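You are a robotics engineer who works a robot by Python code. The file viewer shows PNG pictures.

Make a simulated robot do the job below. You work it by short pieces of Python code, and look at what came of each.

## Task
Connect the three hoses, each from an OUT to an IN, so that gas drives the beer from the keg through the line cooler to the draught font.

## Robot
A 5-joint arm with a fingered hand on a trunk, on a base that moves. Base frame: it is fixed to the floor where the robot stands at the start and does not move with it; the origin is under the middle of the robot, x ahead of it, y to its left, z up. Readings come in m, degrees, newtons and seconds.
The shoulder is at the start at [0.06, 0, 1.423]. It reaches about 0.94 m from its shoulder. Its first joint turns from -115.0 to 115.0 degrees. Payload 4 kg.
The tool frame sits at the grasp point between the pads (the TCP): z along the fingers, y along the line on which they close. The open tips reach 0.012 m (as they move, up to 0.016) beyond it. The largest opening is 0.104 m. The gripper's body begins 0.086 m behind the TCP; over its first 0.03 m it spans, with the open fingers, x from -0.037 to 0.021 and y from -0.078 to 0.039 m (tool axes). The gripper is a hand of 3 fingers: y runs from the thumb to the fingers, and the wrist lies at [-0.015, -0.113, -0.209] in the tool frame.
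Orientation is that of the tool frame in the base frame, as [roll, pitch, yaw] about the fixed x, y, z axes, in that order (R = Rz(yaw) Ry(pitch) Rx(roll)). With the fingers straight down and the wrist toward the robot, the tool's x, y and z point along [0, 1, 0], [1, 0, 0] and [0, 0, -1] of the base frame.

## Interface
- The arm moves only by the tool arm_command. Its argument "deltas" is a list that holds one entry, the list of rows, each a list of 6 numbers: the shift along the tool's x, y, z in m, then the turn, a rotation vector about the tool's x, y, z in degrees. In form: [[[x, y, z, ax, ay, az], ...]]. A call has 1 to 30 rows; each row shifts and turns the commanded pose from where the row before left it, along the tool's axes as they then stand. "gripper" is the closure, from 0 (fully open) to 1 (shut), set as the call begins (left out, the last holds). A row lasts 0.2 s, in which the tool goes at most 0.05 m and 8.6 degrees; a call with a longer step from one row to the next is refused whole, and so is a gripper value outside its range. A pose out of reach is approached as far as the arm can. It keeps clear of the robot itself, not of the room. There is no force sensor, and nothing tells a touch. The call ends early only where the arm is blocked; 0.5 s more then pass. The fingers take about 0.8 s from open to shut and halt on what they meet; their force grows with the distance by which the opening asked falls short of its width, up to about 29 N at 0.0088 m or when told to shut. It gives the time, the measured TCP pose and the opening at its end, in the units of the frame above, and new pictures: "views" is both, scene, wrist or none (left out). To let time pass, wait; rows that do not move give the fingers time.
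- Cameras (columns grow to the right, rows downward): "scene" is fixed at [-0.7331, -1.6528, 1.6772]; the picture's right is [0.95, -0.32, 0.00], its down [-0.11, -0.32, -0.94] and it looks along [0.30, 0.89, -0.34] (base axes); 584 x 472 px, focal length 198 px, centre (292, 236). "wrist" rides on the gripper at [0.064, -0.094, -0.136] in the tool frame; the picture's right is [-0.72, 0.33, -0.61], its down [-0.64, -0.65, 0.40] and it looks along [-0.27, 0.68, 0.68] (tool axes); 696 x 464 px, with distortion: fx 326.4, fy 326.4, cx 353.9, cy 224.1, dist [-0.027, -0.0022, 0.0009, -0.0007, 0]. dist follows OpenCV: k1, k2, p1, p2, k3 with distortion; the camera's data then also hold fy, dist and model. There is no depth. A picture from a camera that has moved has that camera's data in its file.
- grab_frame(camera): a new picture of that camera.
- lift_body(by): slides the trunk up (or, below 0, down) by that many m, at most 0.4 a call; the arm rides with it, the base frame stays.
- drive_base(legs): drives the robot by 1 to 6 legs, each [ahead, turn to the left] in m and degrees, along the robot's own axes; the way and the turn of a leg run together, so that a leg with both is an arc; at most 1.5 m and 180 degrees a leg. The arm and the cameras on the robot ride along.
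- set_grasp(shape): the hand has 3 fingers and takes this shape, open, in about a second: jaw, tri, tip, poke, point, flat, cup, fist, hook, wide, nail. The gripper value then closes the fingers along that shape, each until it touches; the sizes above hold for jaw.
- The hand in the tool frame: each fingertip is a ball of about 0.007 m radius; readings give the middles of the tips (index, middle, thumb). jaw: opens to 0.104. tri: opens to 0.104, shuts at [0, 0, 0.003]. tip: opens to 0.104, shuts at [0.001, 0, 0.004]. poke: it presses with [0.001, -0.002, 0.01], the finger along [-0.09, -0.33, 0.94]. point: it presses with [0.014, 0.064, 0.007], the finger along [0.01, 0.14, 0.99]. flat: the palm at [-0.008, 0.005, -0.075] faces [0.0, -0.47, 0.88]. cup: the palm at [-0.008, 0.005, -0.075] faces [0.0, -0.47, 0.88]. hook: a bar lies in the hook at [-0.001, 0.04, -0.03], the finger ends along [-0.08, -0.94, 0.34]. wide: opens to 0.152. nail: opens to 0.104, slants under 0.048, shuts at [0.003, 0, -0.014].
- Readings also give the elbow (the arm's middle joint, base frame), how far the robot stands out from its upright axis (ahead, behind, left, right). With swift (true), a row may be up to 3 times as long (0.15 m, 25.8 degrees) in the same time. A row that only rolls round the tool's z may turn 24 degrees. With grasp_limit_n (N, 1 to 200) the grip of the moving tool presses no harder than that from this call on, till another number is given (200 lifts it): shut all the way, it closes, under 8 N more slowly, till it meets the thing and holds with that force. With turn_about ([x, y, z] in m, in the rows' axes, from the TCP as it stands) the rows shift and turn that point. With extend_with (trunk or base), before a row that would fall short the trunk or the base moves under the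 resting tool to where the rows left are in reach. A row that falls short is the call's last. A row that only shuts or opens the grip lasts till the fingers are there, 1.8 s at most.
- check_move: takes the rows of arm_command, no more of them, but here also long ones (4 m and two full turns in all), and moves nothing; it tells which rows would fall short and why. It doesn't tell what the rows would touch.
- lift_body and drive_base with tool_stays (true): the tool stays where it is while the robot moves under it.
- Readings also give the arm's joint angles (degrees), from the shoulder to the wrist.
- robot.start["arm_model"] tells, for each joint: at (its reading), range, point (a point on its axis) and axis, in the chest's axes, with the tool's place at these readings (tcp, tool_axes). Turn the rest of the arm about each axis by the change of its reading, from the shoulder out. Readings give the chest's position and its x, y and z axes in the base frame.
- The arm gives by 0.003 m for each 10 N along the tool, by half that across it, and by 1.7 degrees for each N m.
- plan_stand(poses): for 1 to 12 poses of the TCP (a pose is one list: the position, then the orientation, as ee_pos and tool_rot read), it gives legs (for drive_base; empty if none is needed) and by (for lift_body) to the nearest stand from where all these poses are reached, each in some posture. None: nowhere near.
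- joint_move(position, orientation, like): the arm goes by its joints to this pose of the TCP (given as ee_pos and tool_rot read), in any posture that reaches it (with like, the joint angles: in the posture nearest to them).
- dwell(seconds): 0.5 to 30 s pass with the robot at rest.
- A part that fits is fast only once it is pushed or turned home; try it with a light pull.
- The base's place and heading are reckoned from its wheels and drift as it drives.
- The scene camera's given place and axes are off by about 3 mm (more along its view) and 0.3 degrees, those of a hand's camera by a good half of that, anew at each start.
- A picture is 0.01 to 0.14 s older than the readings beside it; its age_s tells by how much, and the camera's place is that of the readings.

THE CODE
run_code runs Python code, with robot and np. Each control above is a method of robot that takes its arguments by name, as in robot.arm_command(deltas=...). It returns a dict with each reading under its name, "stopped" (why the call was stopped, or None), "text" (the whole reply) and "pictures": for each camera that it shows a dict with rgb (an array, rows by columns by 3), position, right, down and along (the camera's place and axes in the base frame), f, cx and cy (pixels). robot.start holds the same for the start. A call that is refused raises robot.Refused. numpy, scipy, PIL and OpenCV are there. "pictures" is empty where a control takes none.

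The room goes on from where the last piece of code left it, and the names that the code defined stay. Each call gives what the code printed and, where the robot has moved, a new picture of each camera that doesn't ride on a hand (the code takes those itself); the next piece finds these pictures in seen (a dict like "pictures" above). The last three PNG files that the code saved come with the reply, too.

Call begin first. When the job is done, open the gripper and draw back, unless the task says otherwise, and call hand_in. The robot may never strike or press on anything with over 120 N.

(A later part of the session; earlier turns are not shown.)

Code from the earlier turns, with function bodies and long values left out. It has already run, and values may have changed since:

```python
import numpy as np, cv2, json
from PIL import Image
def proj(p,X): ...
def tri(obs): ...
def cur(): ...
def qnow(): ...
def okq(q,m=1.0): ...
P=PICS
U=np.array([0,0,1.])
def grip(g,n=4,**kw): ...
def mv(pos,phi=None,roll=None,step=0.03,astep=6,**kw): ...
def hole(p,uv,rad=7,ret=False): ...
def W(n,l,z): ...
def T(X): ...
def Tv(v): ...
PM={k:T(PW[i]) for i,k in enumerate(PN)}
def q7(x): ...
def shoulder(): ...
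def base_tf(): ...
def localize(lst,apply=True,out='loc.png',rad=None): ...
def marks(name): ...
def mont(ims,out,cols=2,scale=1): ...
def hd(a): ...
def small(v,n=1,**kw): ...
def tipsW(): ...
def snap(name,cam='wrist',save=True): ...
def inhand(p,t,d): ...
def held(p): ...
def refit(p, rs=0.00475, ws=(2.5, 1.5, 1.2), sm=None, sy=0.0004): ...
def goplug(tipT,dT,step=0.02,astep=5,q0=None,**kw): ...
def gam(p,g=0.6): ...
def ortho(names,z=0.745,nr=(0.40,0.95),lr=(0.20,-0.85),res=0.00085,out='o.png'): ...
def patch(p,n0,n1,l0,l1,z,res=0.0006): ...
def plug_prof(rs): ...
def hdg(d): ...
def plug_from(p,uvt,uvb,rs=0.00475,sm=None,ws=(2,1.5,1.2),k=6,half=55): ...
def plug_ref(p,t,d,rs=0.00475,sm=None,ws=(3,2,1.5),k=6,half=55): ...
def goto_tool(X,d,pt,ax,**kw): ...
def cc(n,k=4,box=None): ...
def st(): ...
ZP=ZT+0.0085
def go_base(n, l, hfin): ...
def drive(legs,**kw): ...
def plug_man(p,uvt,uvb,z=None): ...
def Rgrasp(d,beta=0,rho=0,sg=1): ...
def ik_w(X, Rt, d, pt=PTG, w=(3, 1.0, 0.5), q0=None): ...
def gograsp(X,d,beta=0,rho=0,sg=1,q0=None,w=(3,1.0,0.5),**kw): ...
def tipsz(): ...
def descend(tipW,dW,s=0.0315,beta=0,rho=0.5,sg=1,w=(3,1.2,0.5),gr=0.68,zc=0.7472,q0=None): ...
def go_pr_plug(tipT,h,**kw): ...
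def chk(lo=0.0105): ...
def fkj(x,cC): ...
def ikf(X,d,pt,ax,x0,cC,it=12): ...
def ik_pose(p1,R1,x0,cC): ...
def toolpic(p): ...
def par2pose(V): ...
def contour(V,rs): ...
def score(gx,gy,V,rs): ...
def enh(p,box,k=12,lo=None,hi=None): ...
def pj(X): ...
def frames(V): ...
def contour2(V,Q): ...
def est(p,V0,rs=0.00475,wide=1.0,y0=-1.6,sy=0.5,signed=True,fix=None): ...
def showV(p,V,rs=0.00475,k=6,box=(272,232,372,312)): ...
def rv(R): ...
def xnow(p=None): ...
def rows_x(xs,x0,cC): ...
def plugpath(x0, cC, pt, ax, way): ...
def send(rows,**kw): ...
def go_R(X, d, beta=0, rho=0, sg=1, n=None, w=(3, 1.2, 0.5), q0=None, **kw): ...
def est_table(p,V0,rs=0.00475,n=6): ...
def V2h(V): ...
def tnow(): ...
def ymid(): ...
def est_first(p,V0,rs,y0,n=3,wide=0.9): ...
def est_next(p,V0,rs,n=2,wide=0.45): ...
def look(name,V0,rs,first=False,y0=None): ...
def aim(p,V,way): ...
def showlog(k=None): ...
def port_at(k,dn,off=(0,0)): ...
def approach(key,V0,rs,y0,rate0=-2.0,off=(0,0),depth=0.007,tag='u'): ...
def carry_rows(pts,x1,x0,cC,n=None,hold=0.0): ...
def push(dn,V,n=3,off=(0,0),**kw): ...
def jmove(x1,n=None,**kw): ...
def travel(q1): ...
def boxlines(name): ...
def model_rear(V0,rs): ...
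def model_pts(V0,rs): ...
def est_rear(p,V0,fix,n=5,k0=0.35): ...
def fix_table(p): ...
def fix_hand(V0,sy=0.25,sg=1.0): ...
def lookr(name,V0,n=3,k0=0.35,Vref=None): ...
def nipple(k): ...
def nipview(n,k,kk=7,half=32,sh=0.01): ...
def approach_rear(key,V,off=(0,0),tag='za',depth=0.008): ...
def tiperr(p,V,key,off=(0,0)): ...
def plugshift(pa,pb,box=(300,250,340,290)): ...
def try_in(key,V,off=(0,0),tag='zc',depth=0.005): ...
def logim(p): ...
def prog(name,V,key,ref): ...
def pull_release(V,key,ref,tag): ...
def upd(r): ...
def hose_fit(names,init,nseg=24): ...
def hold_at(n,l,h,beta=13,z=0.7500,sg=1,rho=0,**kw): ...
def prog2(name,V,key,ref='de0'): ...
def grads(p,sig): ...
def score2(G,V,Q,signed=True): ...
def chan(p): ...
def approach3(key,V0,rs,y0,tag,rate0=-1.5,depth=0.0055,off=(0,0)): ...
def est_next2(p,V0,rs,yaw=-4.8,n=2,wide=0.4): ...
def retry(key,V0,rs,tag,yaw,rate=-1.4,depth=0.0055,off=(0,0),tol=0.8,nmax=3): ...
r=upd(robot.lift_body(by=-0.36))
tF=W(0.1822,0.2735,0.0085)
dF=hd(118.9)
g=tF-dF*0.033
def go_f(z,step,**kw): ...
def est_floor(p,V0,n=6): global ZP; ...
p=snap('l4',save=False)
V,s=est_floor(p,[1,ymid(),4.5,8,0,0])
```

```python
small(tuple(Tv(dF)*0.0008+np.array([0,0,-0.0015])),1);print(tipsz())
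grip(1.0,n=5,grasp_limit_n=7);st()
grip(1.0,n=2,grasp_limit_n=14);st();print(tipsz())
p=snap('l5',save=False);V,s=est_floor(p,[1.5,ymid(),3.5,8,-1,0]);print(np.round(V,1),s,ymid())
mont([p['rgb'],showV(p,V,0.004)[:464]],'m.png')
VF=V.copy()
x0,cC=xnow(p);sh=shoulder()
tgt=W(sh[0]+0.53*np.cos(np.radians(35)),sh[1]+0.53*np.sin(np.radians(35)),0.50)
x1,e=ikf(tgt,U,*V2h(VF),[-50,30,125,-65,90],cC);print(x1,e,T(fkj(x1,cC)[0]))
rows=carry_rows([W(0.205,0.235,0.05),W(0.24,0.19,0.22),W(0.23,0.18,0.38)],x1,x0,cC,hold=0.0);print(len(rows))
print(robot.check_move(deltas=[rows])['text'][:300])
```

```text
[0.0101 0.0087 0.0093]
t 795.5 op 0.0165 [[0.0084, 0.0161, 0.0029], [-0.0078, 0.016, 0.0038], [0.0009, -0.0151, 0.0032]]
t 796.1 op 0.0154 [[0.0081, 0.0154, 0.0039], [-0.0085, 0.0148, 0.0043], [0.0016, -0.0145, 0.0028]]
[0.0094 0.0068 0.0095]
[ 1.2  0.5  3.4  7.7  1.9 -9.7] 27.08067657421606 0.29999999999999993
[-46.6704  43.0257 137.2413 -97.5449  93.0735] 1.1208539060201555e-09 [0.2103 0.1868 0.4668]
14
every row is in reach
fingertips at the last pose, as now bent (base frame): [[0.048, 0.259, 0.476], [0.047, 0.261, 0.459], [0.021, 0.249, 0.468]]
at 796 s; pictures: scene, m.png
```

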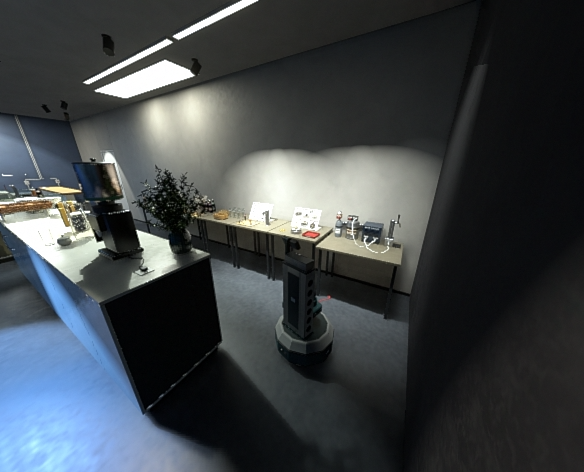

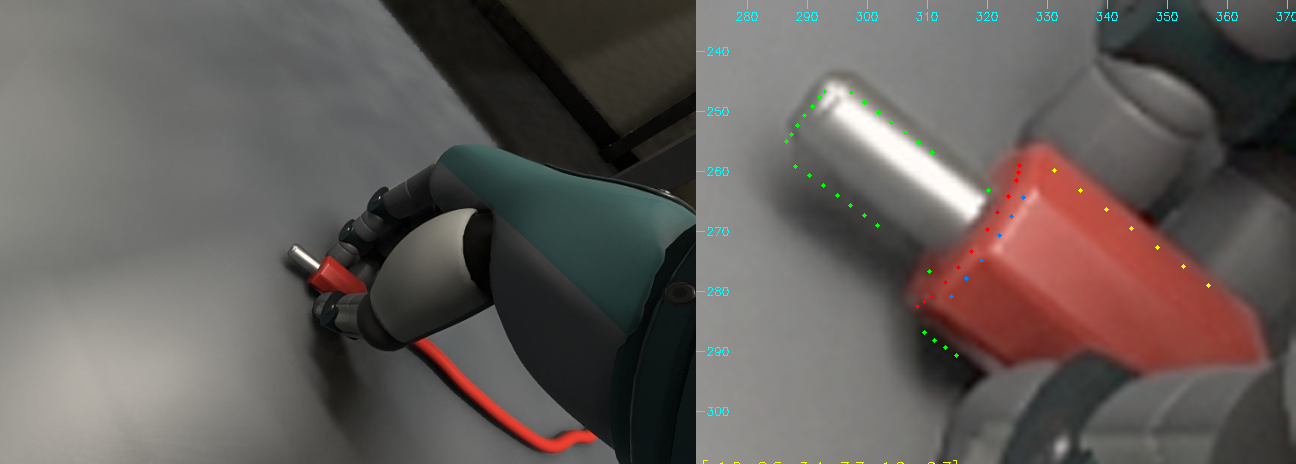

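```python
send(rows,gripper=1.0,grasp_limit_n=16);st()
p=snap('m1',save=False)
r=upd(robot.lift_body(by=0.25));print(r['stopped'],T(cur()[0]));st()
p=snap('m2',save=False)
mont([P['m1']['rgb'],P['m2']['rgb']],'m.png')
mont([cc(n,k=6,box=(272,232,372,312)) for n in ['l5','m1','m2']],'m1.png',cols=3)
```

```text
t 799.6 op 0.0156 [[0.0087, 0.0154, 0.0028], [-0.0084, 0.0147, 0.0041], [0.0016, -0.0145, 0.0028]]
None [0.2098 0.1873 0.7156]
t 803.5 op 0.0148 [[0.0088, 0.0159, 0.0047], [-0.0089, 0.0143, 0.0039], [0.0016, -0.0145, 0.0028]]
at 804 s; pictures: scene, m.png, m1.png
```

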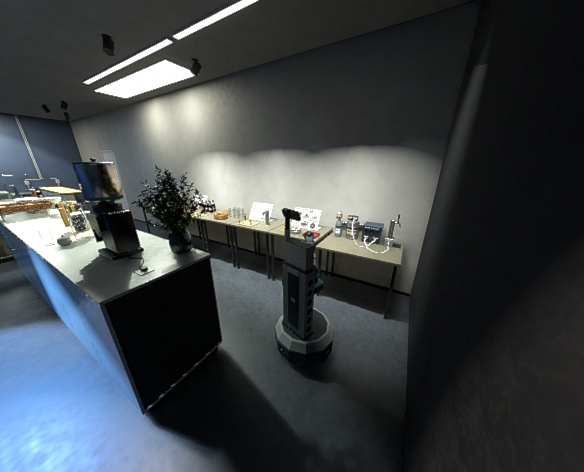

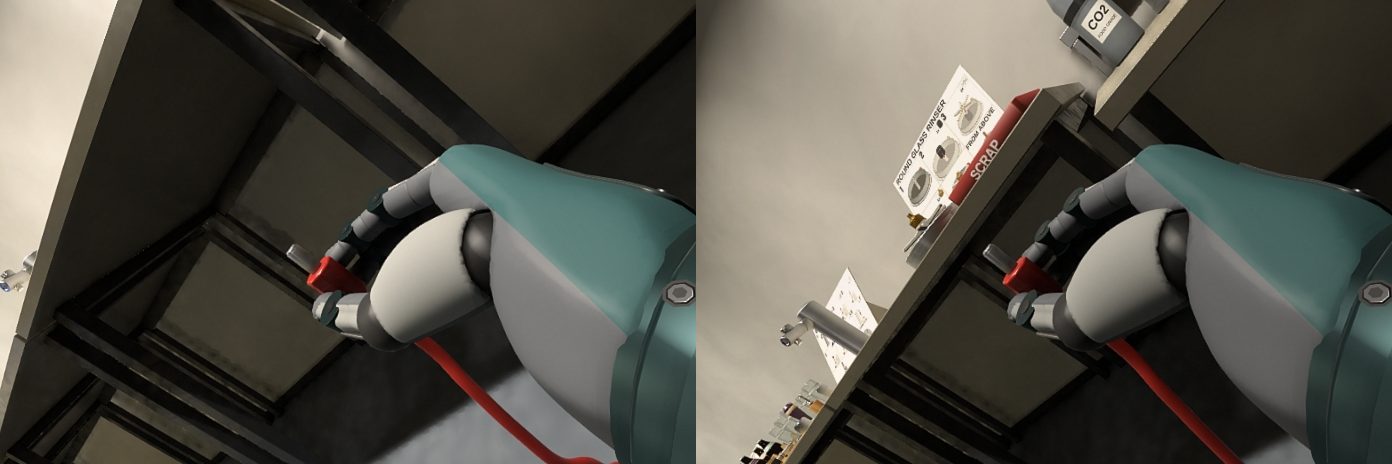

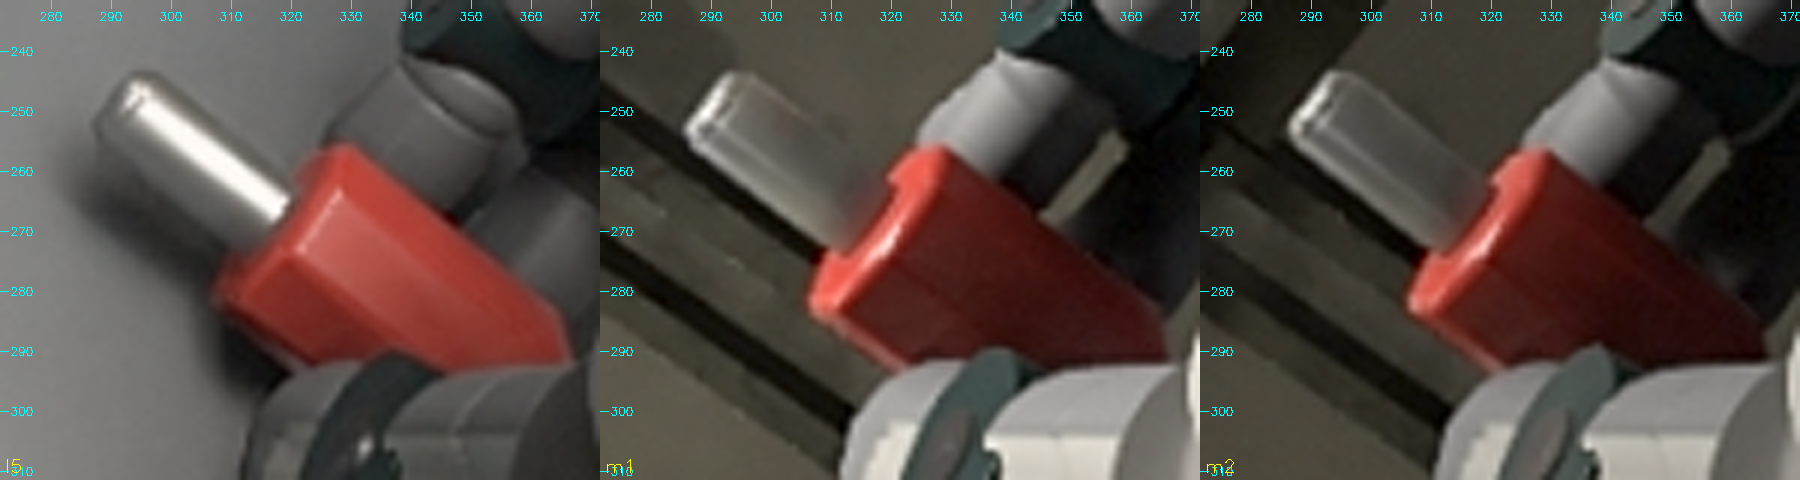

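```python
r=upd(robot.lift_body(by=0.25));r=upd(robot.lift_body(by=0.24));print(r['stopped'],T(cur()[0]),shoulder())
def up_x(X,x0,cC):
    t,d=V2h(VF);x,e=ikf(X+U*0.033,U,t,d,x0,cC,it=30)
    if e>1e-4 or not okq(q7(x)): raise Exception(f'no ik {x} {e}')
    return x
x0,cC=xnow();sh=shoulder()
x1=up_x(W(sh[0]+0.51*np.cos(np.radians(33)),sh[1]+0.51*np.sin(np.radians(33)),1.36),x0,cC);print(x1)
jmove(x1,n=8);x2=x1.copy();x2[0]=42;jmove(x2,n=24);st()
p=snap('m3',save=False)
mont([p['rgb'],cv2.resize(cc('m3',k=6,box=(272,232,372,312)),(580,464))],'m.png')
sc=robot.grab_frame(camera='scene')['pictures']['scene']
Image.fromarray(cv2.resize(sc['rgb'][170:330,270:430],None,fx=6,fy=6,interpolation=cv2.INTER_CUBIC)).save('s.png')
```

```text
None [0.2117 0.1886 1.2054] [-0.2239 -0.1147  1.2927]
[-44.5224   9.7997 145.9035 -72.9926  93.0771]
jmove [0.1992 0.1595 1.3599] [-44.6, 8.8, 0.0, 146.5, 0.0, -72.3, 92.8]
jmove [ 0.0763 -0.5222  1.3569] [42.1, 9.9, 0.0, 146.1, 0.0, -73.0, 93.4]
t 821.9 op 0.014 [[0.0073, 0.0132, 0.0031], [-0.0089, 0.0143, 0.0039], [0.0006, -0.0138, 0.003]]
at 823 s; pictures: scene, m.png, s.png
```

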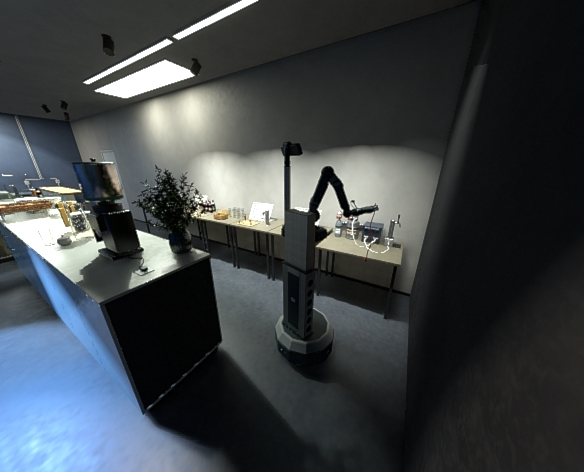

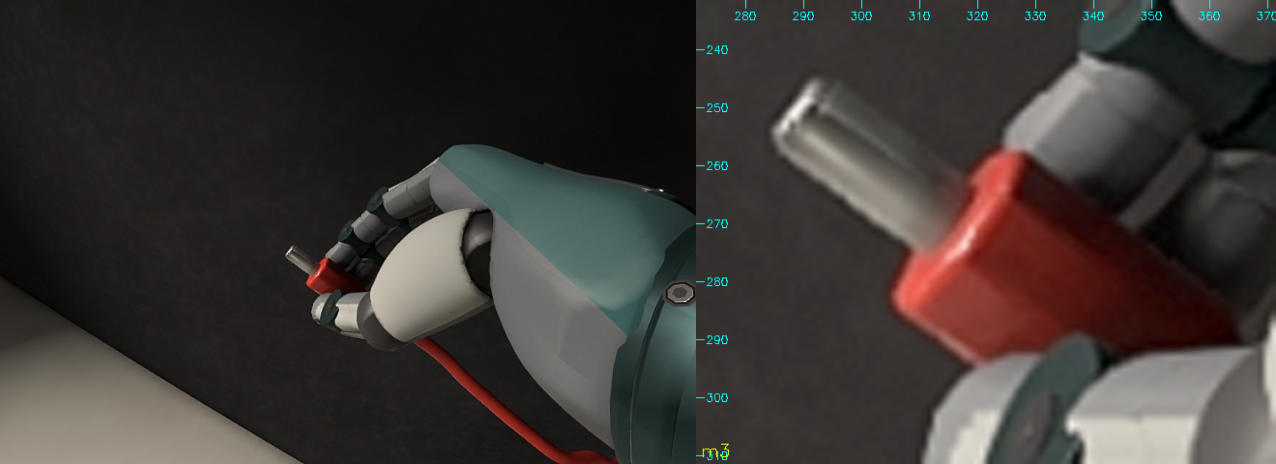

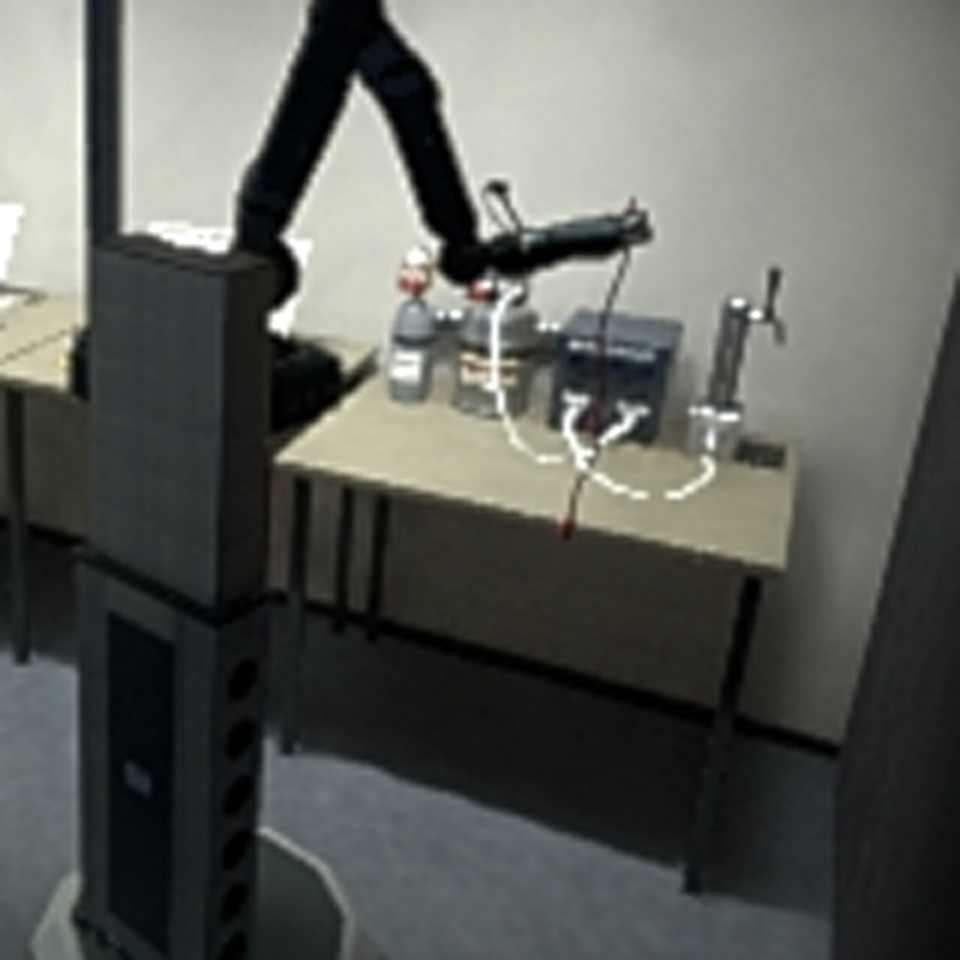

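```python
x2[0]=48;jmove(x2,n=3)
r=drive(go_base(0.215,-0.085,0));st()
p=snap('m4',save=False)
mont([p['rgb'],cv2.resize(cc('m4',k=6,box=(272,232,372,312)),(580,464))],'m.png')
sc=robot.grab_frame(camera='scene')['pictures']['scene']
Image.fromarray(cv2.resize(sc['rgb'][160:300,290:430],None,fx=7,fy=7,interpolation=cv2.INTER_CUBIC)).save('s.png')
```

```text
jmove [ 0.0322 -0.5507  1.3578] [48.0, 10.0, 0.0, 145.8, 0.0, -72.9, 93.3]
[[0.0, 17.409], [0.437, 0.0], [0.0, -1.84]]
None (array([ 0.1549, -0.0817]), np.float64(0.8882163792037637)) [ 0.2149 -0.0808  1.2919] [ 0.5839 -0.4282  1.3579]
t 831.3 op 0.0141 [[0.0073, 0.0132, 0.0031], [-0.0089, 0.0143, 0.0039], [-0.0001, -0.0144, 0.0028]]
at 832 s; pictures: scene, m.png, s.png
```

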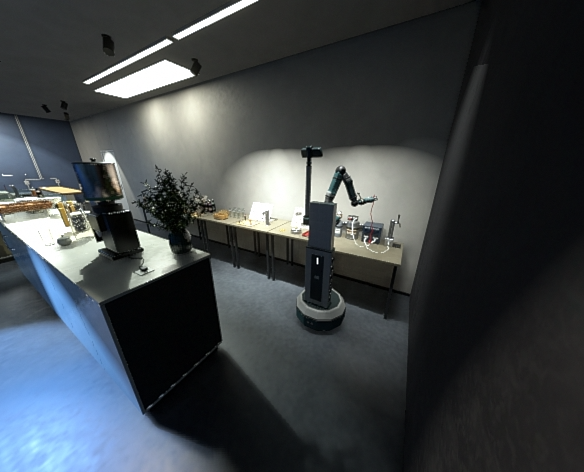

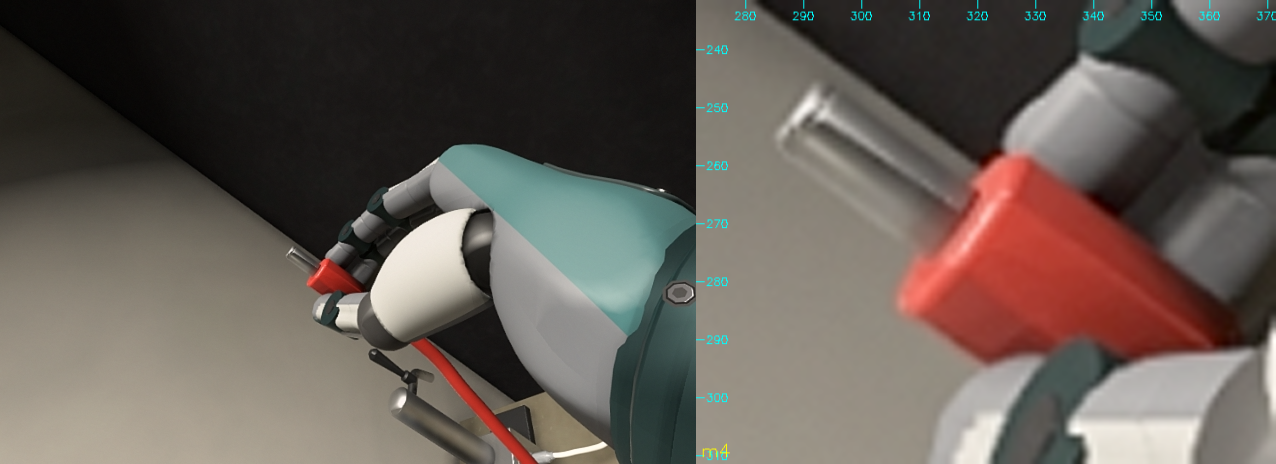

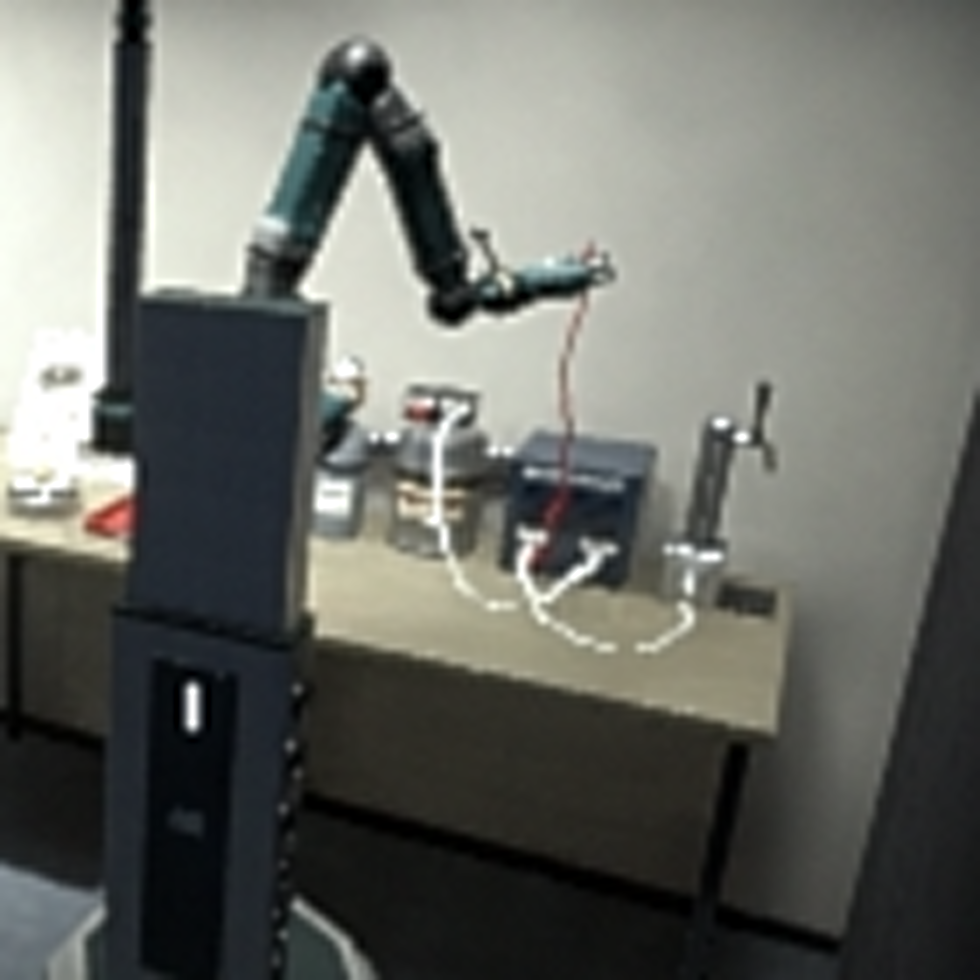

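```python
print(proj(sc,W(0.584,-0.428,0.83)),proj(sc,cur()[0]))
x0,cC=xnow()
xa=up_x(W(0.58,-0.46,1.275),x0,cC);print(xa)
t_,d_=V2h(VF)
xb,e=ikf(W(0.615,0.04,0.79)+hd(93)*0.033,hd(93),t_,d_,[-15,70,118,-50,10],cC);print(xb,e,T(fkj(xb,cC)[0]),Tv(fkj(xb,cC)[1][:,2]))
rowsA=rows_x([x0+(xa-x0)*f for f in np.arange(1,7)/6],x0,cC)
rowsB=carry_rows([W(0.59,-0.40,1.215),W(0.605,-0.24,1.08),W(0.615,-0.07,0.92),W(0.615,0.02,0.83)],xb,xa,cC,hold=0.1);print(len(rowsB))
print(robot.check_move(deltas=[rowsA+rowsB])['text'][:400])
```

```text
[365.2447 244.41  ] [371.5603 197.5825]
[ 50.8973  28.7161 141.8479 -87.8429  93.0557]
[-12.945   75.5781 119.6094 -57.5825  11.1142] 7.396400902772487e-09 [0.6143 0.0398 0.7932] [ 0.0719  0.1372 -0.9879]
Traceback (most recent call last):
  File "code157", line 7, in <module>
    rowsB=carry_rows([W(0.59,-0.40,1.215),W(0.605,-0.24,1.08),W(0.615,-0.07,0.92),W(0.615,0.02,0.83)],xb,xa,cC,hold=0.1);print(len(rowsB))
  File "code62", line 14, in carry_rows
    if np.linalg.norm(fkj(x,cC)[0]-pp)>3e-4 or not okq(q7(x),0.5): raise Exception(f'carry no ik {x} {T(pp)}')
                                                                   ^^^^^^^^^^^^^^^^^^^^^^^^^^^^^^^^^^^^^^^^^^^
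Exception: carry no ik [  42.2215   41.4715  147.1007 -100.5151   85.0892] [ 0.5933 -0.365   1.1855]
at 832 s; pictures: none, as the robot has not moved
```

```python
def pr_xs(way,x0,cC,ds=0.035,da=6.0):
    # way: (pos, phi, roll); returns joint vectors
    xs=[];x=np.array(x0,float);p0=fkj(x,cC)[0];f0=x[1:4].sum()-90;r0=x[4]
    for p1,f1,r1 in way:
        sh_=W(*shoulder());dq=abs(hdg(p1-sh_)-hdg(p0-sh_))
        n=int(np.ceil(max(np.linalg.norm(p1-p0)/ds,np.sqrt((f1-f0)**2+(r1-r0)**2+dq**2)/da,1)))
        for f in np.arange(1,n+1)/n:
            pp=p0+(p1-p0)*f;ph=f0+(f1-f0)*f+90;x=x.copy();x[4]=r0+(r1-r0)*f;x[3]=ph-x[1]-x[2]
            for _ in range(12):
                p,R,ps,As=fkj(x,cC);J=np.cross(As,p-ps).T;J3=np.stack([J[:,0],J[:,1]-J[:,3],J[:,2]-J[:,3]],1)
                dx=np.degrees(np.linalg.solve(J3,pp-p));x[:3]+=dx*min(1,15/np.abs(dx).max());x[3]=ph-x[1]-x[2]
            if np.linalg.norm(fkj(x,cC)[0]-pp)>3e-4 or not okq(q7(x),1.0): raise Exception(f'no ik {x} {T(pp)}')
            xs.append(x)
        p0,f0,r0=p1,f1,r1
    return xs
x0,cC=xnow();cC2=(cC[0]+U*0.12,cC[1])
WAY=[(W(0.58,-0.46,1.275),2,90),(W(0.59,-0.40,1.215),10,82),(W(0.605,-0.24,1.08),32,58),(W(0.615,-0.07,0.92),44,30),(W(0.615,0.02,0.83),47,15),(W(0.615,0.04,0.793),47.6,11)]
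xs0,e=ikf(fkj(x0,cC)[0],fkj(x0,cC)[1][:,0],np.zeros(3),np.array([1.,0,0]),x0,cC2,it=30);print(xs0,e)
xs=pr_xs(WAY,xs0,cC2);print(len(xs));print(np.round(xs,0)[::2])
```

```text
[ 48.0621  35.8597 142.9105 -95.921   93.3245] 3.063437832682776e-10
code158:11: RuntimeWarning: divide by zero encountered in scalar divide
  dx=np.degrees(np.linalg.solve(J3,pp-p));x[:3]+=dx*min(1,15/np.abs(dx).max());x[3]=ph-x[1]-x[2]
26
[[ 49.  39. 141. -94.  92.]
 [ 51.  45. 137. -91.  90.]
 [ 47.  48. 140. -91.  85.]
 [ 44.  51. 141. -89.  79.]
 [ 39.  54. 143. -87.  72.]
 [ 34.  56. 143. -83.  65.]
 [ 28.  59. 141. -78.  58.]
 [ 22.  65. 138. -77.  50.]
 [ 15.  71. 133. -75.  42.]
 [  7.  76. 127. -70.  34.]
 [  0.  81. 119. -66.  26.]
 [ -7.  87. 111. -62.  19.]
 [-11.  93. 103. -58.  13.]]
at 832 s; pictures: none, as the robot has not moved
```

```python
r=upd(robot.lift_body(by=0.12,tool_stays=True));print(r['stopped'],T(cur()[0]),shoulder(),qnow())
x0,cC=xnow()
xs=pr_xs(WAY[:1],x0,cC,ds=0.015);send(rows_x(xs,x0,cC));grip(1.0,n=3)
sc1=robot.grab_frame(camera='scene')['pictures']['scene']
x0,cC=xnow()
xs=pr_xs(WAY[1:],x0,cC);send(rows_x(xs,x0,cC));st();print(T(cur()[0]))
p=snap('n1')
sc=robot.grab_frame(camera='scene')['pictures']['scene']
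mont([cv2.resize(s_['rgb'][190:280,320:420],None,fx=8,fy=8,interpolation=cv2.INTER_CUBIC) for s_ in (sc1,sc)],'s.png')
```

```text
None [ 0.5852 -0.4296  1.3577] [ 0.2156 -0.0794  1.4095] [ 48.1  35.6   0.  142.8   0.  -95.4  93.4]
t 845.9 op 0.013 [[0.0073, 0.0132, 0.0031], [-0.0086, 0.0133, 0.0035], [-0.0001, -0.0144, 0.0028]]
[0.6154 0.0377 0.7907]
at 846 s; pictures: scene, n1.png, s.png
```

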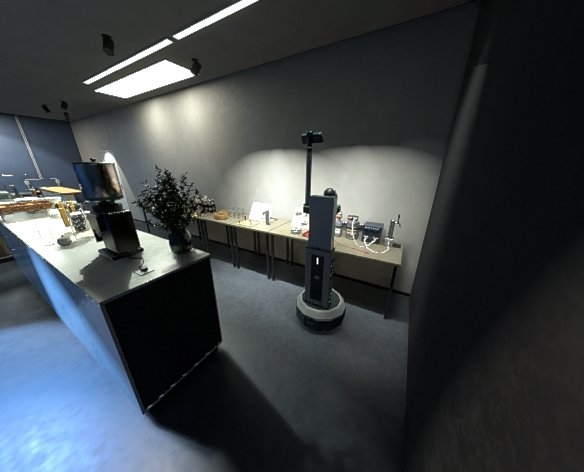

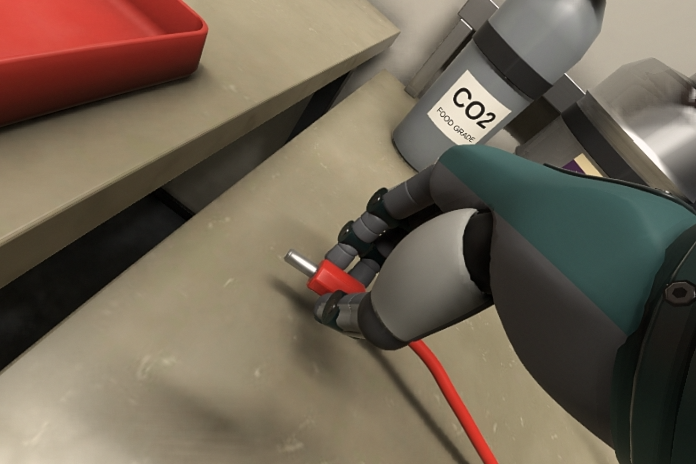

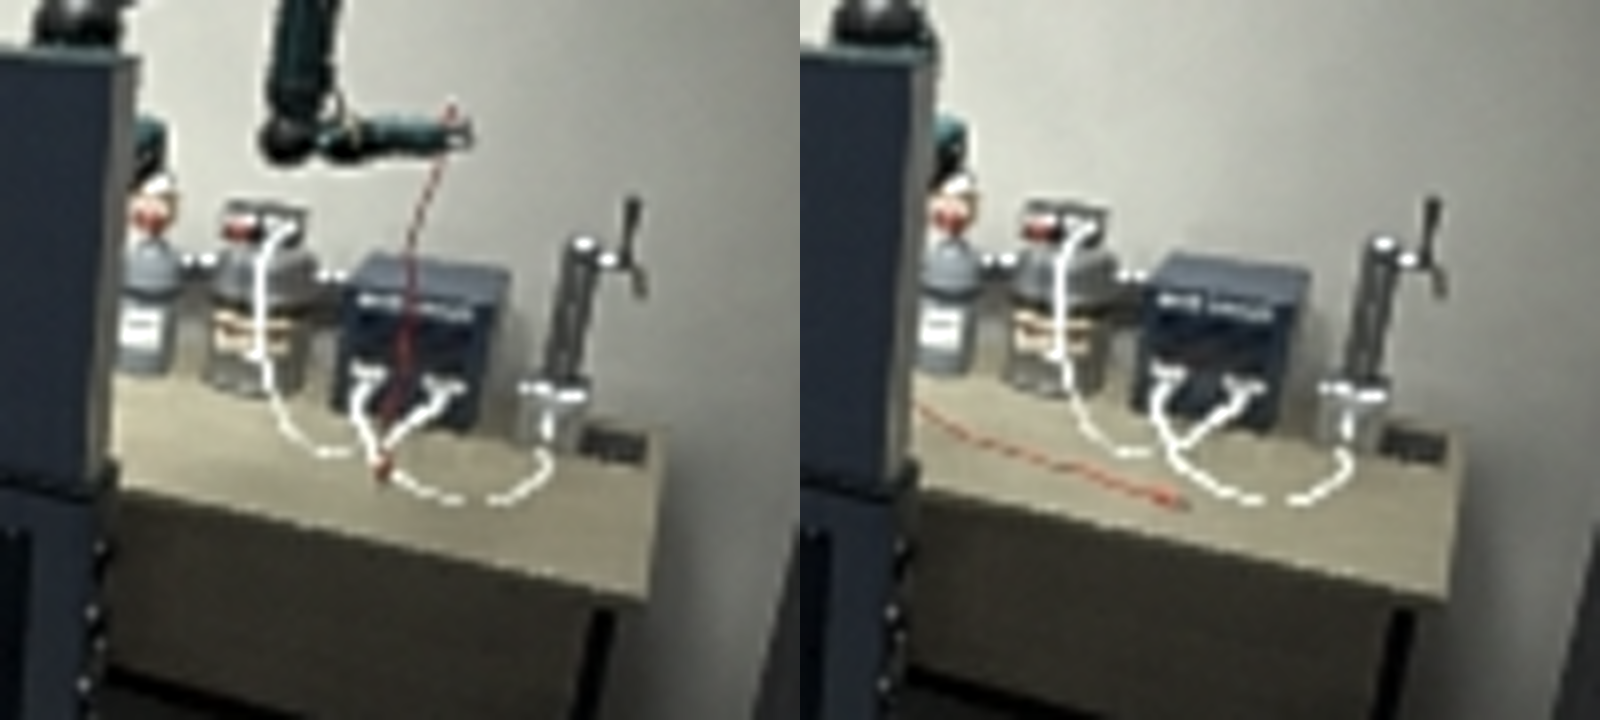

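```python
gograsp(W(0.615,0.038,0.765),hd(89),8,0,1,w=(1.0,1.2,1.0),step=0.008)
gograsp(W(0.615,0.038,0.7525),hd(89),8,0,1,w=(1.0,1.2,1.0),step=0.004);print(tipsz())
snap('n2',save=False)
grip(0.68,n=4)
gograsp(W(0.615,0.038,0.79),hd(89),8,0,1,w=(1.0,1.2,1.0),step=0.012)
mv(W(0.62,-0.02,0.85),70,0);snap('n3',save=False)
r=upd(robot.lift_body(by=-0.12,tool_stays=True));print(shoulder())
mv(W(0.58,-0.18,0.95),80,0);snap('n4',save=False)
mv(W(0.56,-0.40,0.95),80,-20);snap('n5',save=False)
mont([P[n]['rgb'] for n in ['n2','n3','n4','n5']],'m.png')
ortho(['n3','n4','n5'],z=0.746,nr=(0.42,0.90),lr=(0.15,-0.65),res=0.0007,out='o.png')
```

```text
ori err (rho,beta,yaw) [ 0.5 -1.5  1.5] at [0.6167 0.0359 0.7688] err mm [ 1.7 -1.5  0.3] deg [-0.26  0.2   0.29] q [-11.9, 97.5, 0.0, 94.0, 0.0, -48.9, 15.2] op 0.0139 cz 1.4095
ori err (rho,beta,yaw) [ 0.5 -1.5  1.5] at [0.6135 0.0375 0.7551] err mm [-1.5  0.1 -0.9] deg [ 0.04 -0.    0.05] q [-12.1, 99.9, 0.0, 91.5, 0.0, -48.9, 15.7] op 0.0135 cz 1.4095
[0.7531 0.7493 0.7521]
ori err (rho,beta,yaw) [ 0.5 -1.5  1.5] at [0.6144 0.0372 0.794 ] err mm [-0.6 -0.2  0.5] deg [ 0.04 -0.    0.05] q [-12.0, 93.4, 0.0, 99.3, 0.0, -50.3, 15.6] op 0.0333 cz 1.4095
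at [ 0.6206 -0.0206  0.8492] err mm [ 0.6 -0.6 -0.8] deg [ 0.01 -0.1  -0.23] q [-5.1, 79.1, 0.0, 103.6, 0.0, -22.9, 0.1] op 0.0333 cz 1.4095
!! SHORT: ['out of reach, approached as far as the arm can: row 1']
[ 0.215  -0.0806  1.4034]
at [ 0.5804 -0.1813  0.9508] err mm [ 0.4 -1.3  0.8] deg [ 0.03  0.09 -0.  ] q [18.6, 60.0, 0.0, 116.3, 0.0, -6.1, -0.2] op 0.0333 cz 1.4033
at [ 0.5617 -0.3977  0.9505] err mm [1.7 2.3 0.5] deg [0.1  0.17 0.14] q [43.9, 64.7, 0.0, 97.3, 0.0, 8.3, -20.0] op 0.0333 cz 1.4034
at 860 s; pictures: scene, m.png, o.png
```

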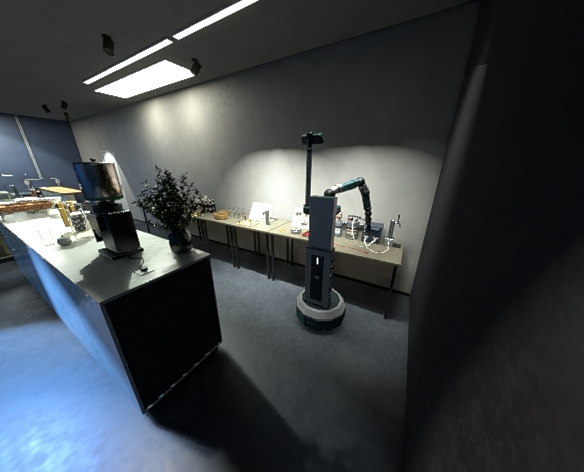

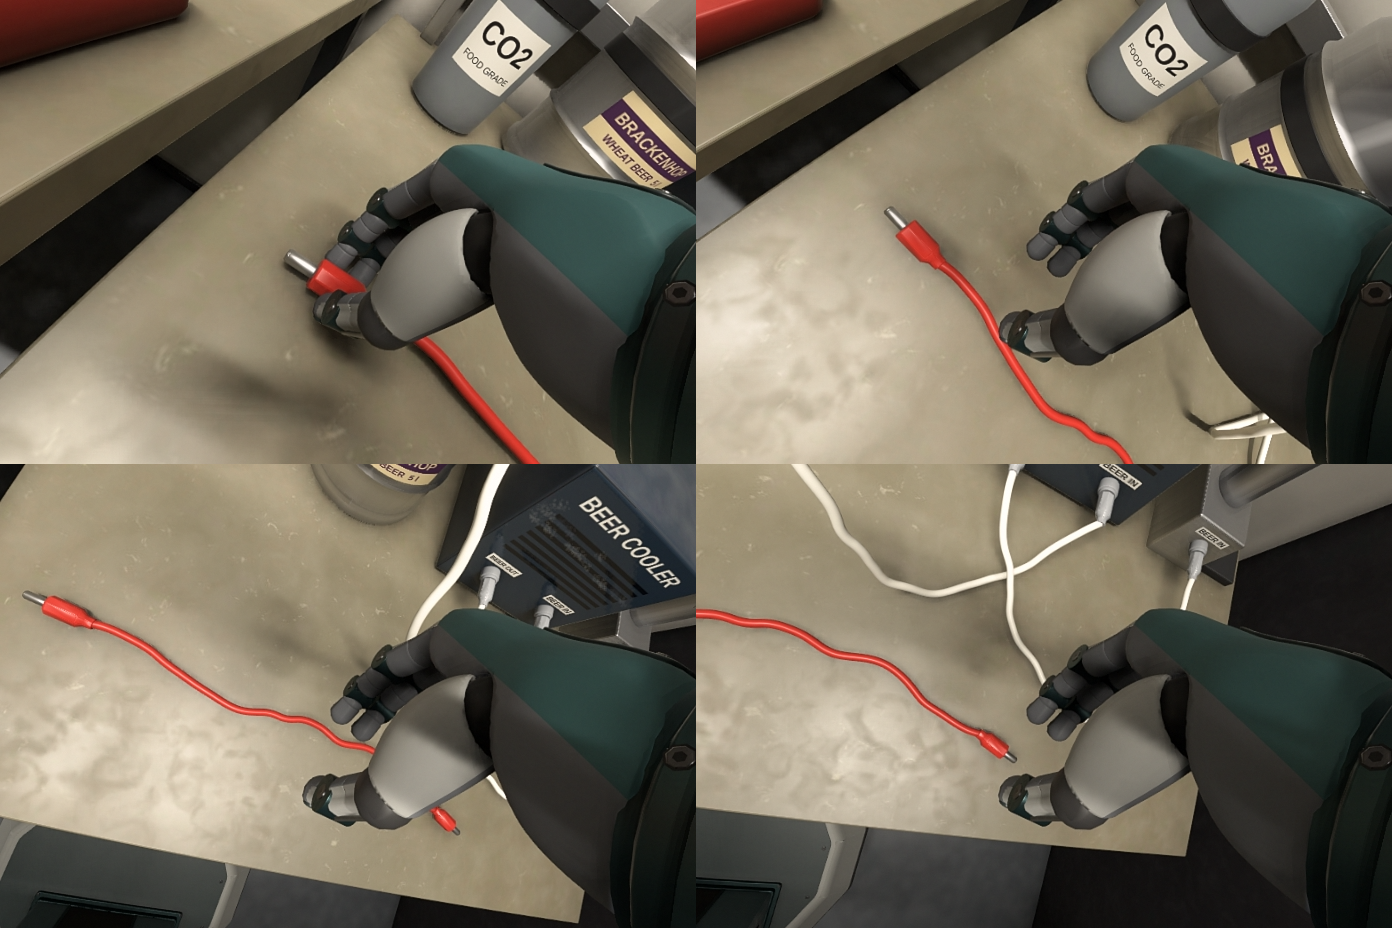

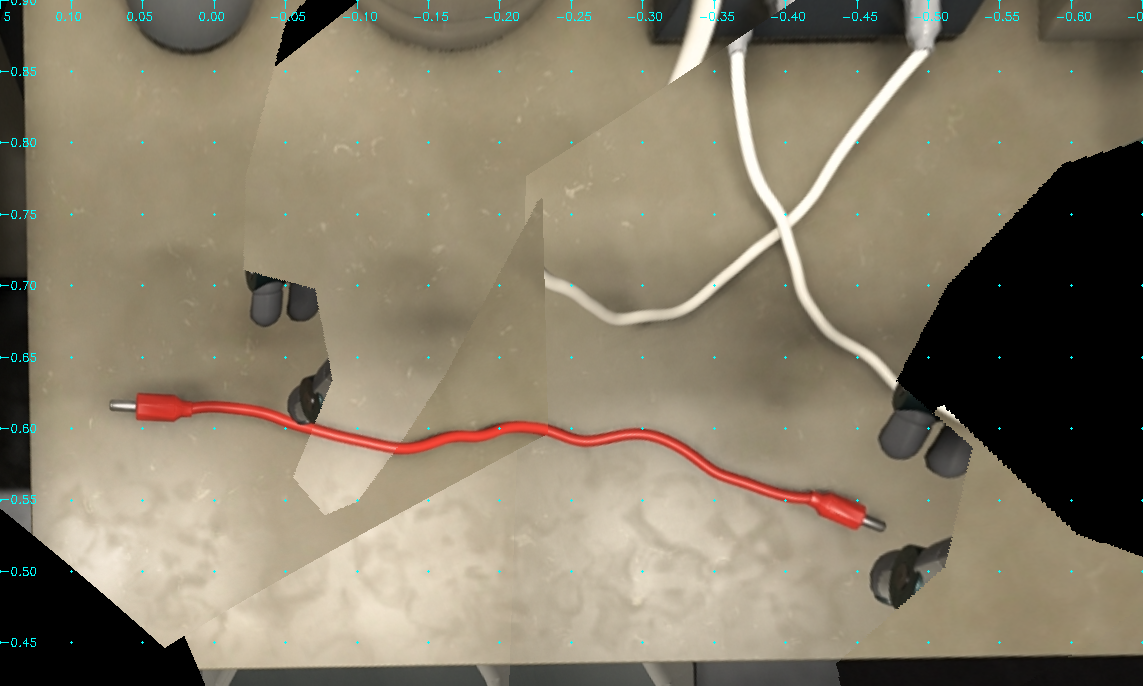

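```python
mv(W(0.60,-0.12,1.20),65,40)
r=upd(robot.lift_body(by=-0.115));print(shoulder())
mv(W(0.67,-0.12,1.08),42,70); snap('o1',save=False)
mv(W(0.72,-0.05,1.06),40,70); snap('o2',save=False)
mv(W(0.76,-0.03,1.07),58,80); snap('o3',save=False)
mv(W(0.75,-0.12,1.09),55,75); snap('o4',save=False)
mv(W(0.73,-0.16,1.09),45,65); snap('o5',save=False)
mv(W(0.72,-0.08,1.05),30,50); snap('o6',save=False)
ns=['o1','o2','o3','o4','o5','o6']
mont([marks(n) for n in ns],'m.png',cols=2)
for n in ns: print(n,{k:np.round(proj(P[n],W(*PM[k]))).tolist() for k in ['GO','GI']})
```

```text
at [ 0.5988 -0.1173  1.2002] err mm [-1.2  2.7  0.2] deg [-0.14 -0.34  0.19] q [11.7, 13.0, 0.0, 141.5, 0.0, 0.2, 40.0] op 0.0333 cz 1.4034
[ 0.2147 -0.079   1.2897]
at [ 0.6687 -0.1223  1.0796] err mm [-1.3 -2.3 -0.4] deg [0.   0.2  0.05] q [11.0, 25.9, 0.0, 144.5, 0.0, -38.3, 69.9] op 0.0333 cz 1.2897
at [ 0.7224 -0.0499  1.0586] err mm [ 2.4  0.1 -1.4] deg [ 0.24 -0.04 -0.08] q [1.9, 33.9, 0.0, 135.3, 0.0, -39.2, 70.2] op 0.0333 cz 1.2897
at [ 0.7592 -0.0293  1.0712] err mm [-0.8  0.7  1.2] deg [ 0.02 -0.14  0.21] q [-0.4, 31.6, 0.0, 120.0, 0.0, -3.8, 79.9] op 0.0333 cz 1.2897
at [ 0.7494 -0.1206  1.092 ] err mm [-0.6 -0.6  2. ] deg [ 0.13  0.07 -0.19] q [9.3, 27.5, 0.0, 123.6, 0.0, -6.0, 75.2] op 0.0333 cz 1.2897
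at [ 0.7287 -0.1582  1.0889] err mm [-1.3  1.8 -1.1] deg [-0.19 -0.12  0.37] q [13.9, 27.5, 0.0, 131.4, 0.0, -24.1, 64.8] op 0.0333 cz 1.2897
at [ 0.7199 -0.0817  1.0494] err mm [-0.1 -1.7 -0.6] deg [-0.18  0.01 -0.02] q [5.4, 39.6, 0.0, 136.8, 0.0, -56.4, 49.9] op 0.0333 cz 1.2897
o1 {'GO': [113.0, 274.0], 'GI': [254.0, 178.0]}
o2 {'GO': [221.0, 230.0], 'GI': [367.0, 148.0]}
o3 {'GO': [242.0, 230.0], 'GI': [388.0, 119.0]}
o4 {'GO': [143.0, 331.0], 'GI': [289.0, 202.0]}
o5 {'GO': [78.0, 351.0], 'GI': [250.0, 235.0]}
o6 {'GO': [187.0, 228.0], 'GI': [355.0, 194.0]}
at 876 s; pictures: scene, m.png
```

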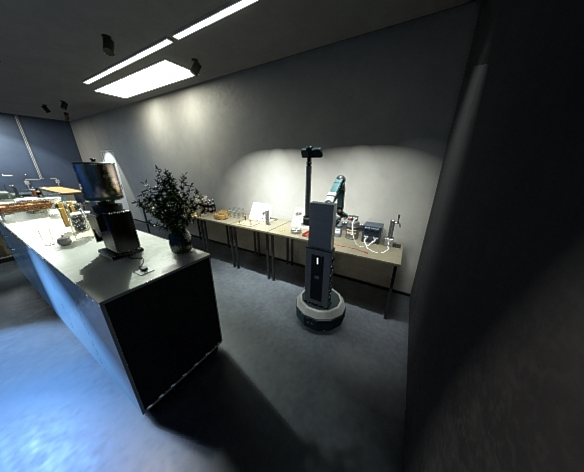

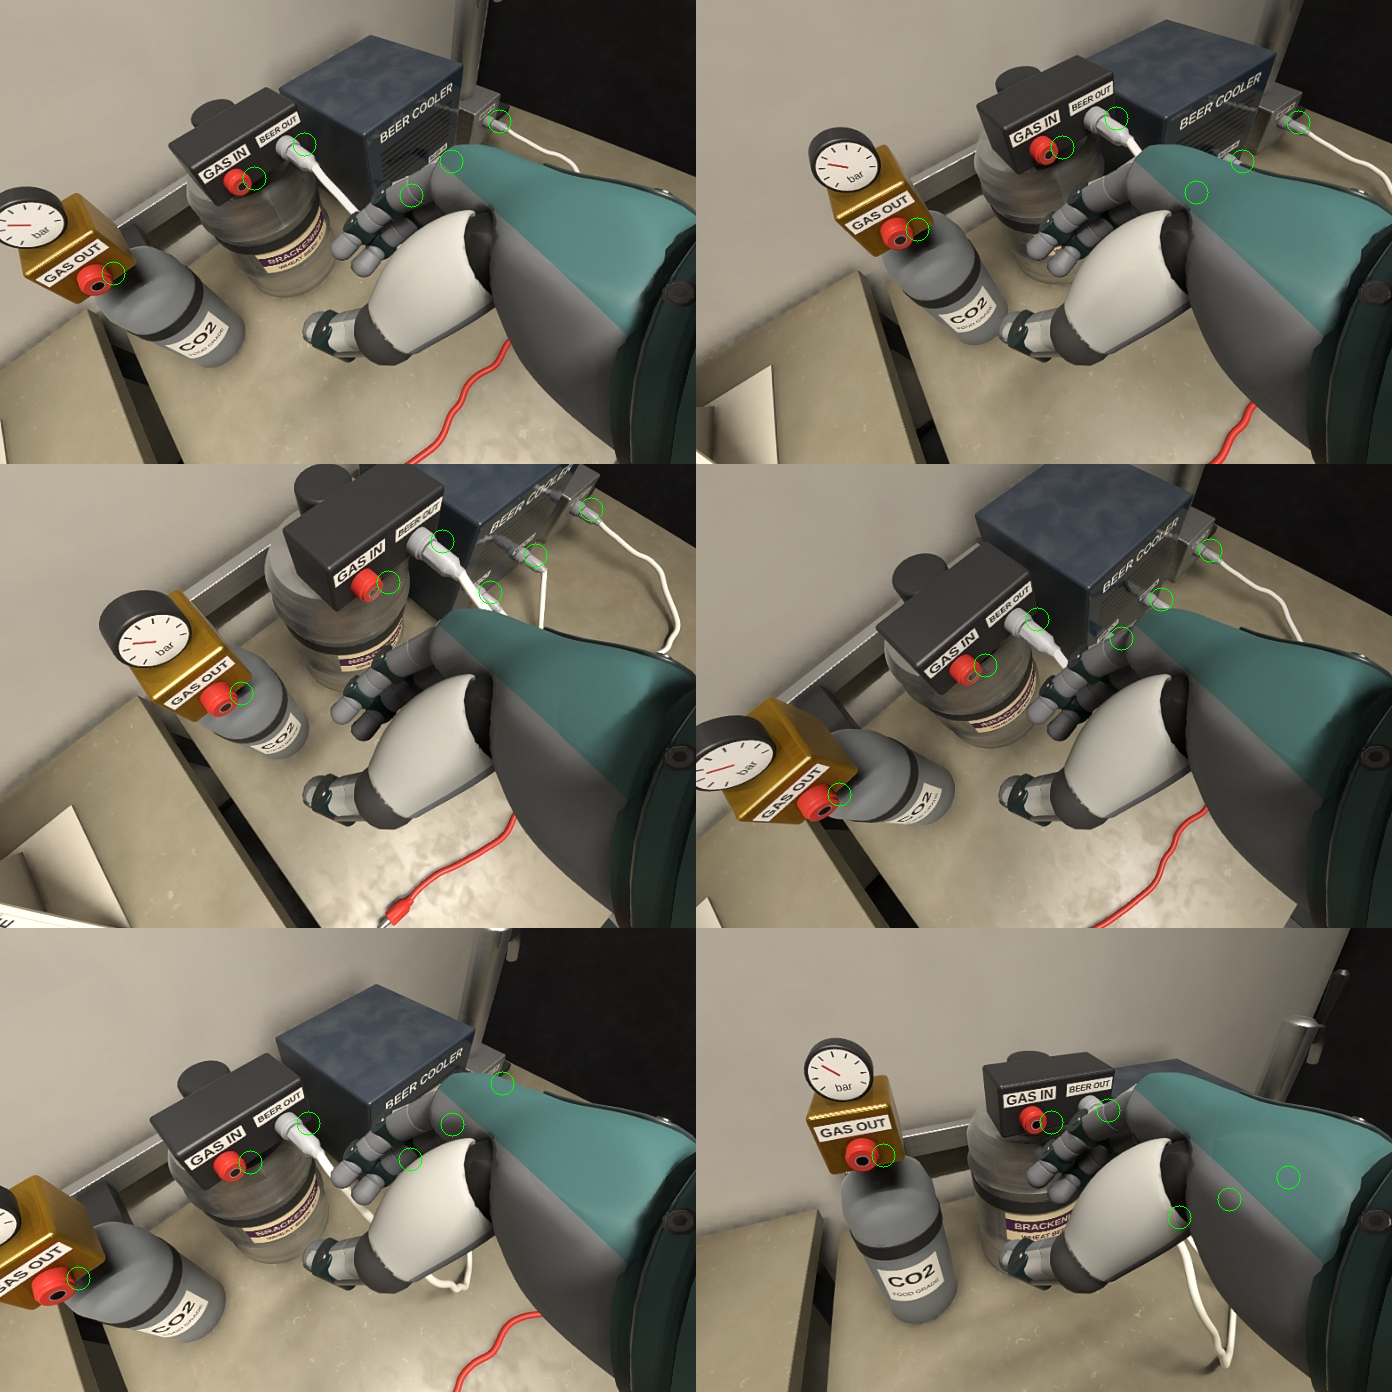

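```python
localize([('o1','GO',(97,287)),('o1','GI',(241,187)),('o2','GO',(204,240)),('o2','GI',(352,155)),('o3','GO',(225,243)),('o3','GI',(372,128)),('o4','GO',(128,346)),('o4','GI',(274,213)),('o5','GO',(58,367)),('o5','GI',(234,244)),('o6','GO',(167,233)),('o6','GI',(338,197))])
print(shoulder(),base_tf())
print([ (k,T(tri([(P[n],hole(P[n],proj(P[n],W(*PM[k])),rad=9)) for n in ns])[0])) for k in ['GO','GI']])
```

```text
shift mm [ 2.9967 15.0301  0.3732] deg 0.8694316036921833 sd [0.3825 0.2313 1.2614 0.228 ] res [[-0.7, -0.1], [-0.7, -0.1], [0.6, 0.1], [0.5, 0.0], [0.9, 0.5], [0.8, 0.6], [-0.8, 0.8], [-0.8, 0.8], [0.1, -0.8], [-0.0, -0.5], [0.6, -0.2], [0.2, -0.1]] chi 9.964400035206278
[ 0.2147 -0.0844  1.2897] (array([ 0.1547, -0.0844]), np.float64(0.055340036532485336))
[('GO', array([0.8509, 0.0004, 1.0208])), ('GI', array([ 0.8511, -0.1483,  1.0209]))]
at 876 s; pictures: loc.png
```

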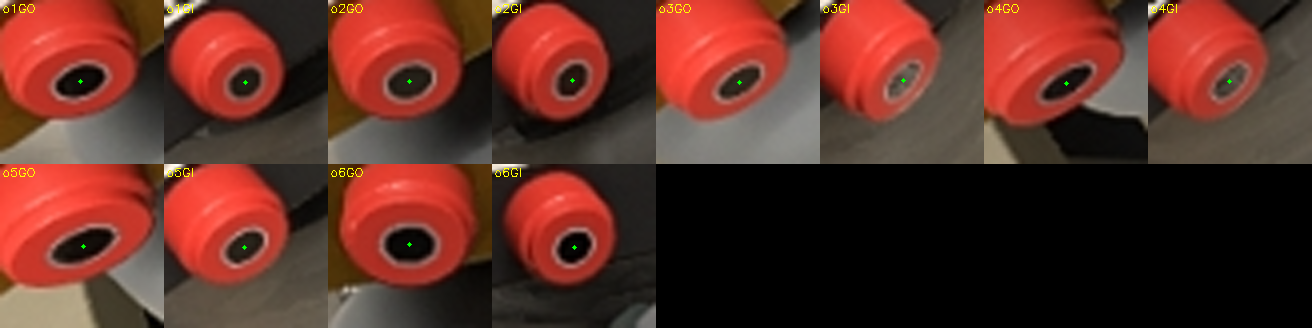

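```python
mv(W(0.64,-0.03,1.0),55,35)
mv(W(0.615,-0.02,0.83),66,0);p=snap('p1',save=False)
def find_red(p,tip0,d0,z=None,span=0.05):
    # red body: centre and axis from the ortho patch; tip from the body's front edge
    z=z or ZP;c0=T(tip0-d0*0.031);res=0.0002;n=int(span/res)
    gn,gl=np.meshgrid(c0[0]+(n/2-np.arange(n*1.0))*res*1.6,c0[1]+(n/2-np.arange(n*1.0))*res*1.6,indexing='ij')
    return c0
t0,d0=plug_man(P['n3'],(191.5,210),(245,263))
c=T(t0);ortho(['p1'],z=ZP,nr=(round(c[0]-0.04,2),round(c[0]+0.04,2)),lr=(round(c[1]+0.03,2),round(c[1]-0.09,2)),res=0.0001,out='o.png');print(round(c[0]+0.04,2),round(c[1]+0.03,2))
```

```text
at [ 0.6417 -0.029   1.0007] err mm [1.7 1.  0.7] deg [ 0.26  0.33 -0.13] q [-3.1, 34.0, 0.0, 137.3, 0.0, -26.0, 35.5] op 0.0333 cz 1.2897
at [ 0.6176 -0.0208  0.829 ] err mm [ 2.6 -0.8 -1. ] deg [ 0.19  0.02 -0.38] q [-7.0, 62.4, 0.0, 119.5, 0.0, -25.7, 0.4] op 0.0333 cz 1.2897
plug tip [0.6178 0.0602 0.7498] hdg 87.9 len 0.0548
0.66 0.09
at 881 s; pictures: scene, o.png
```

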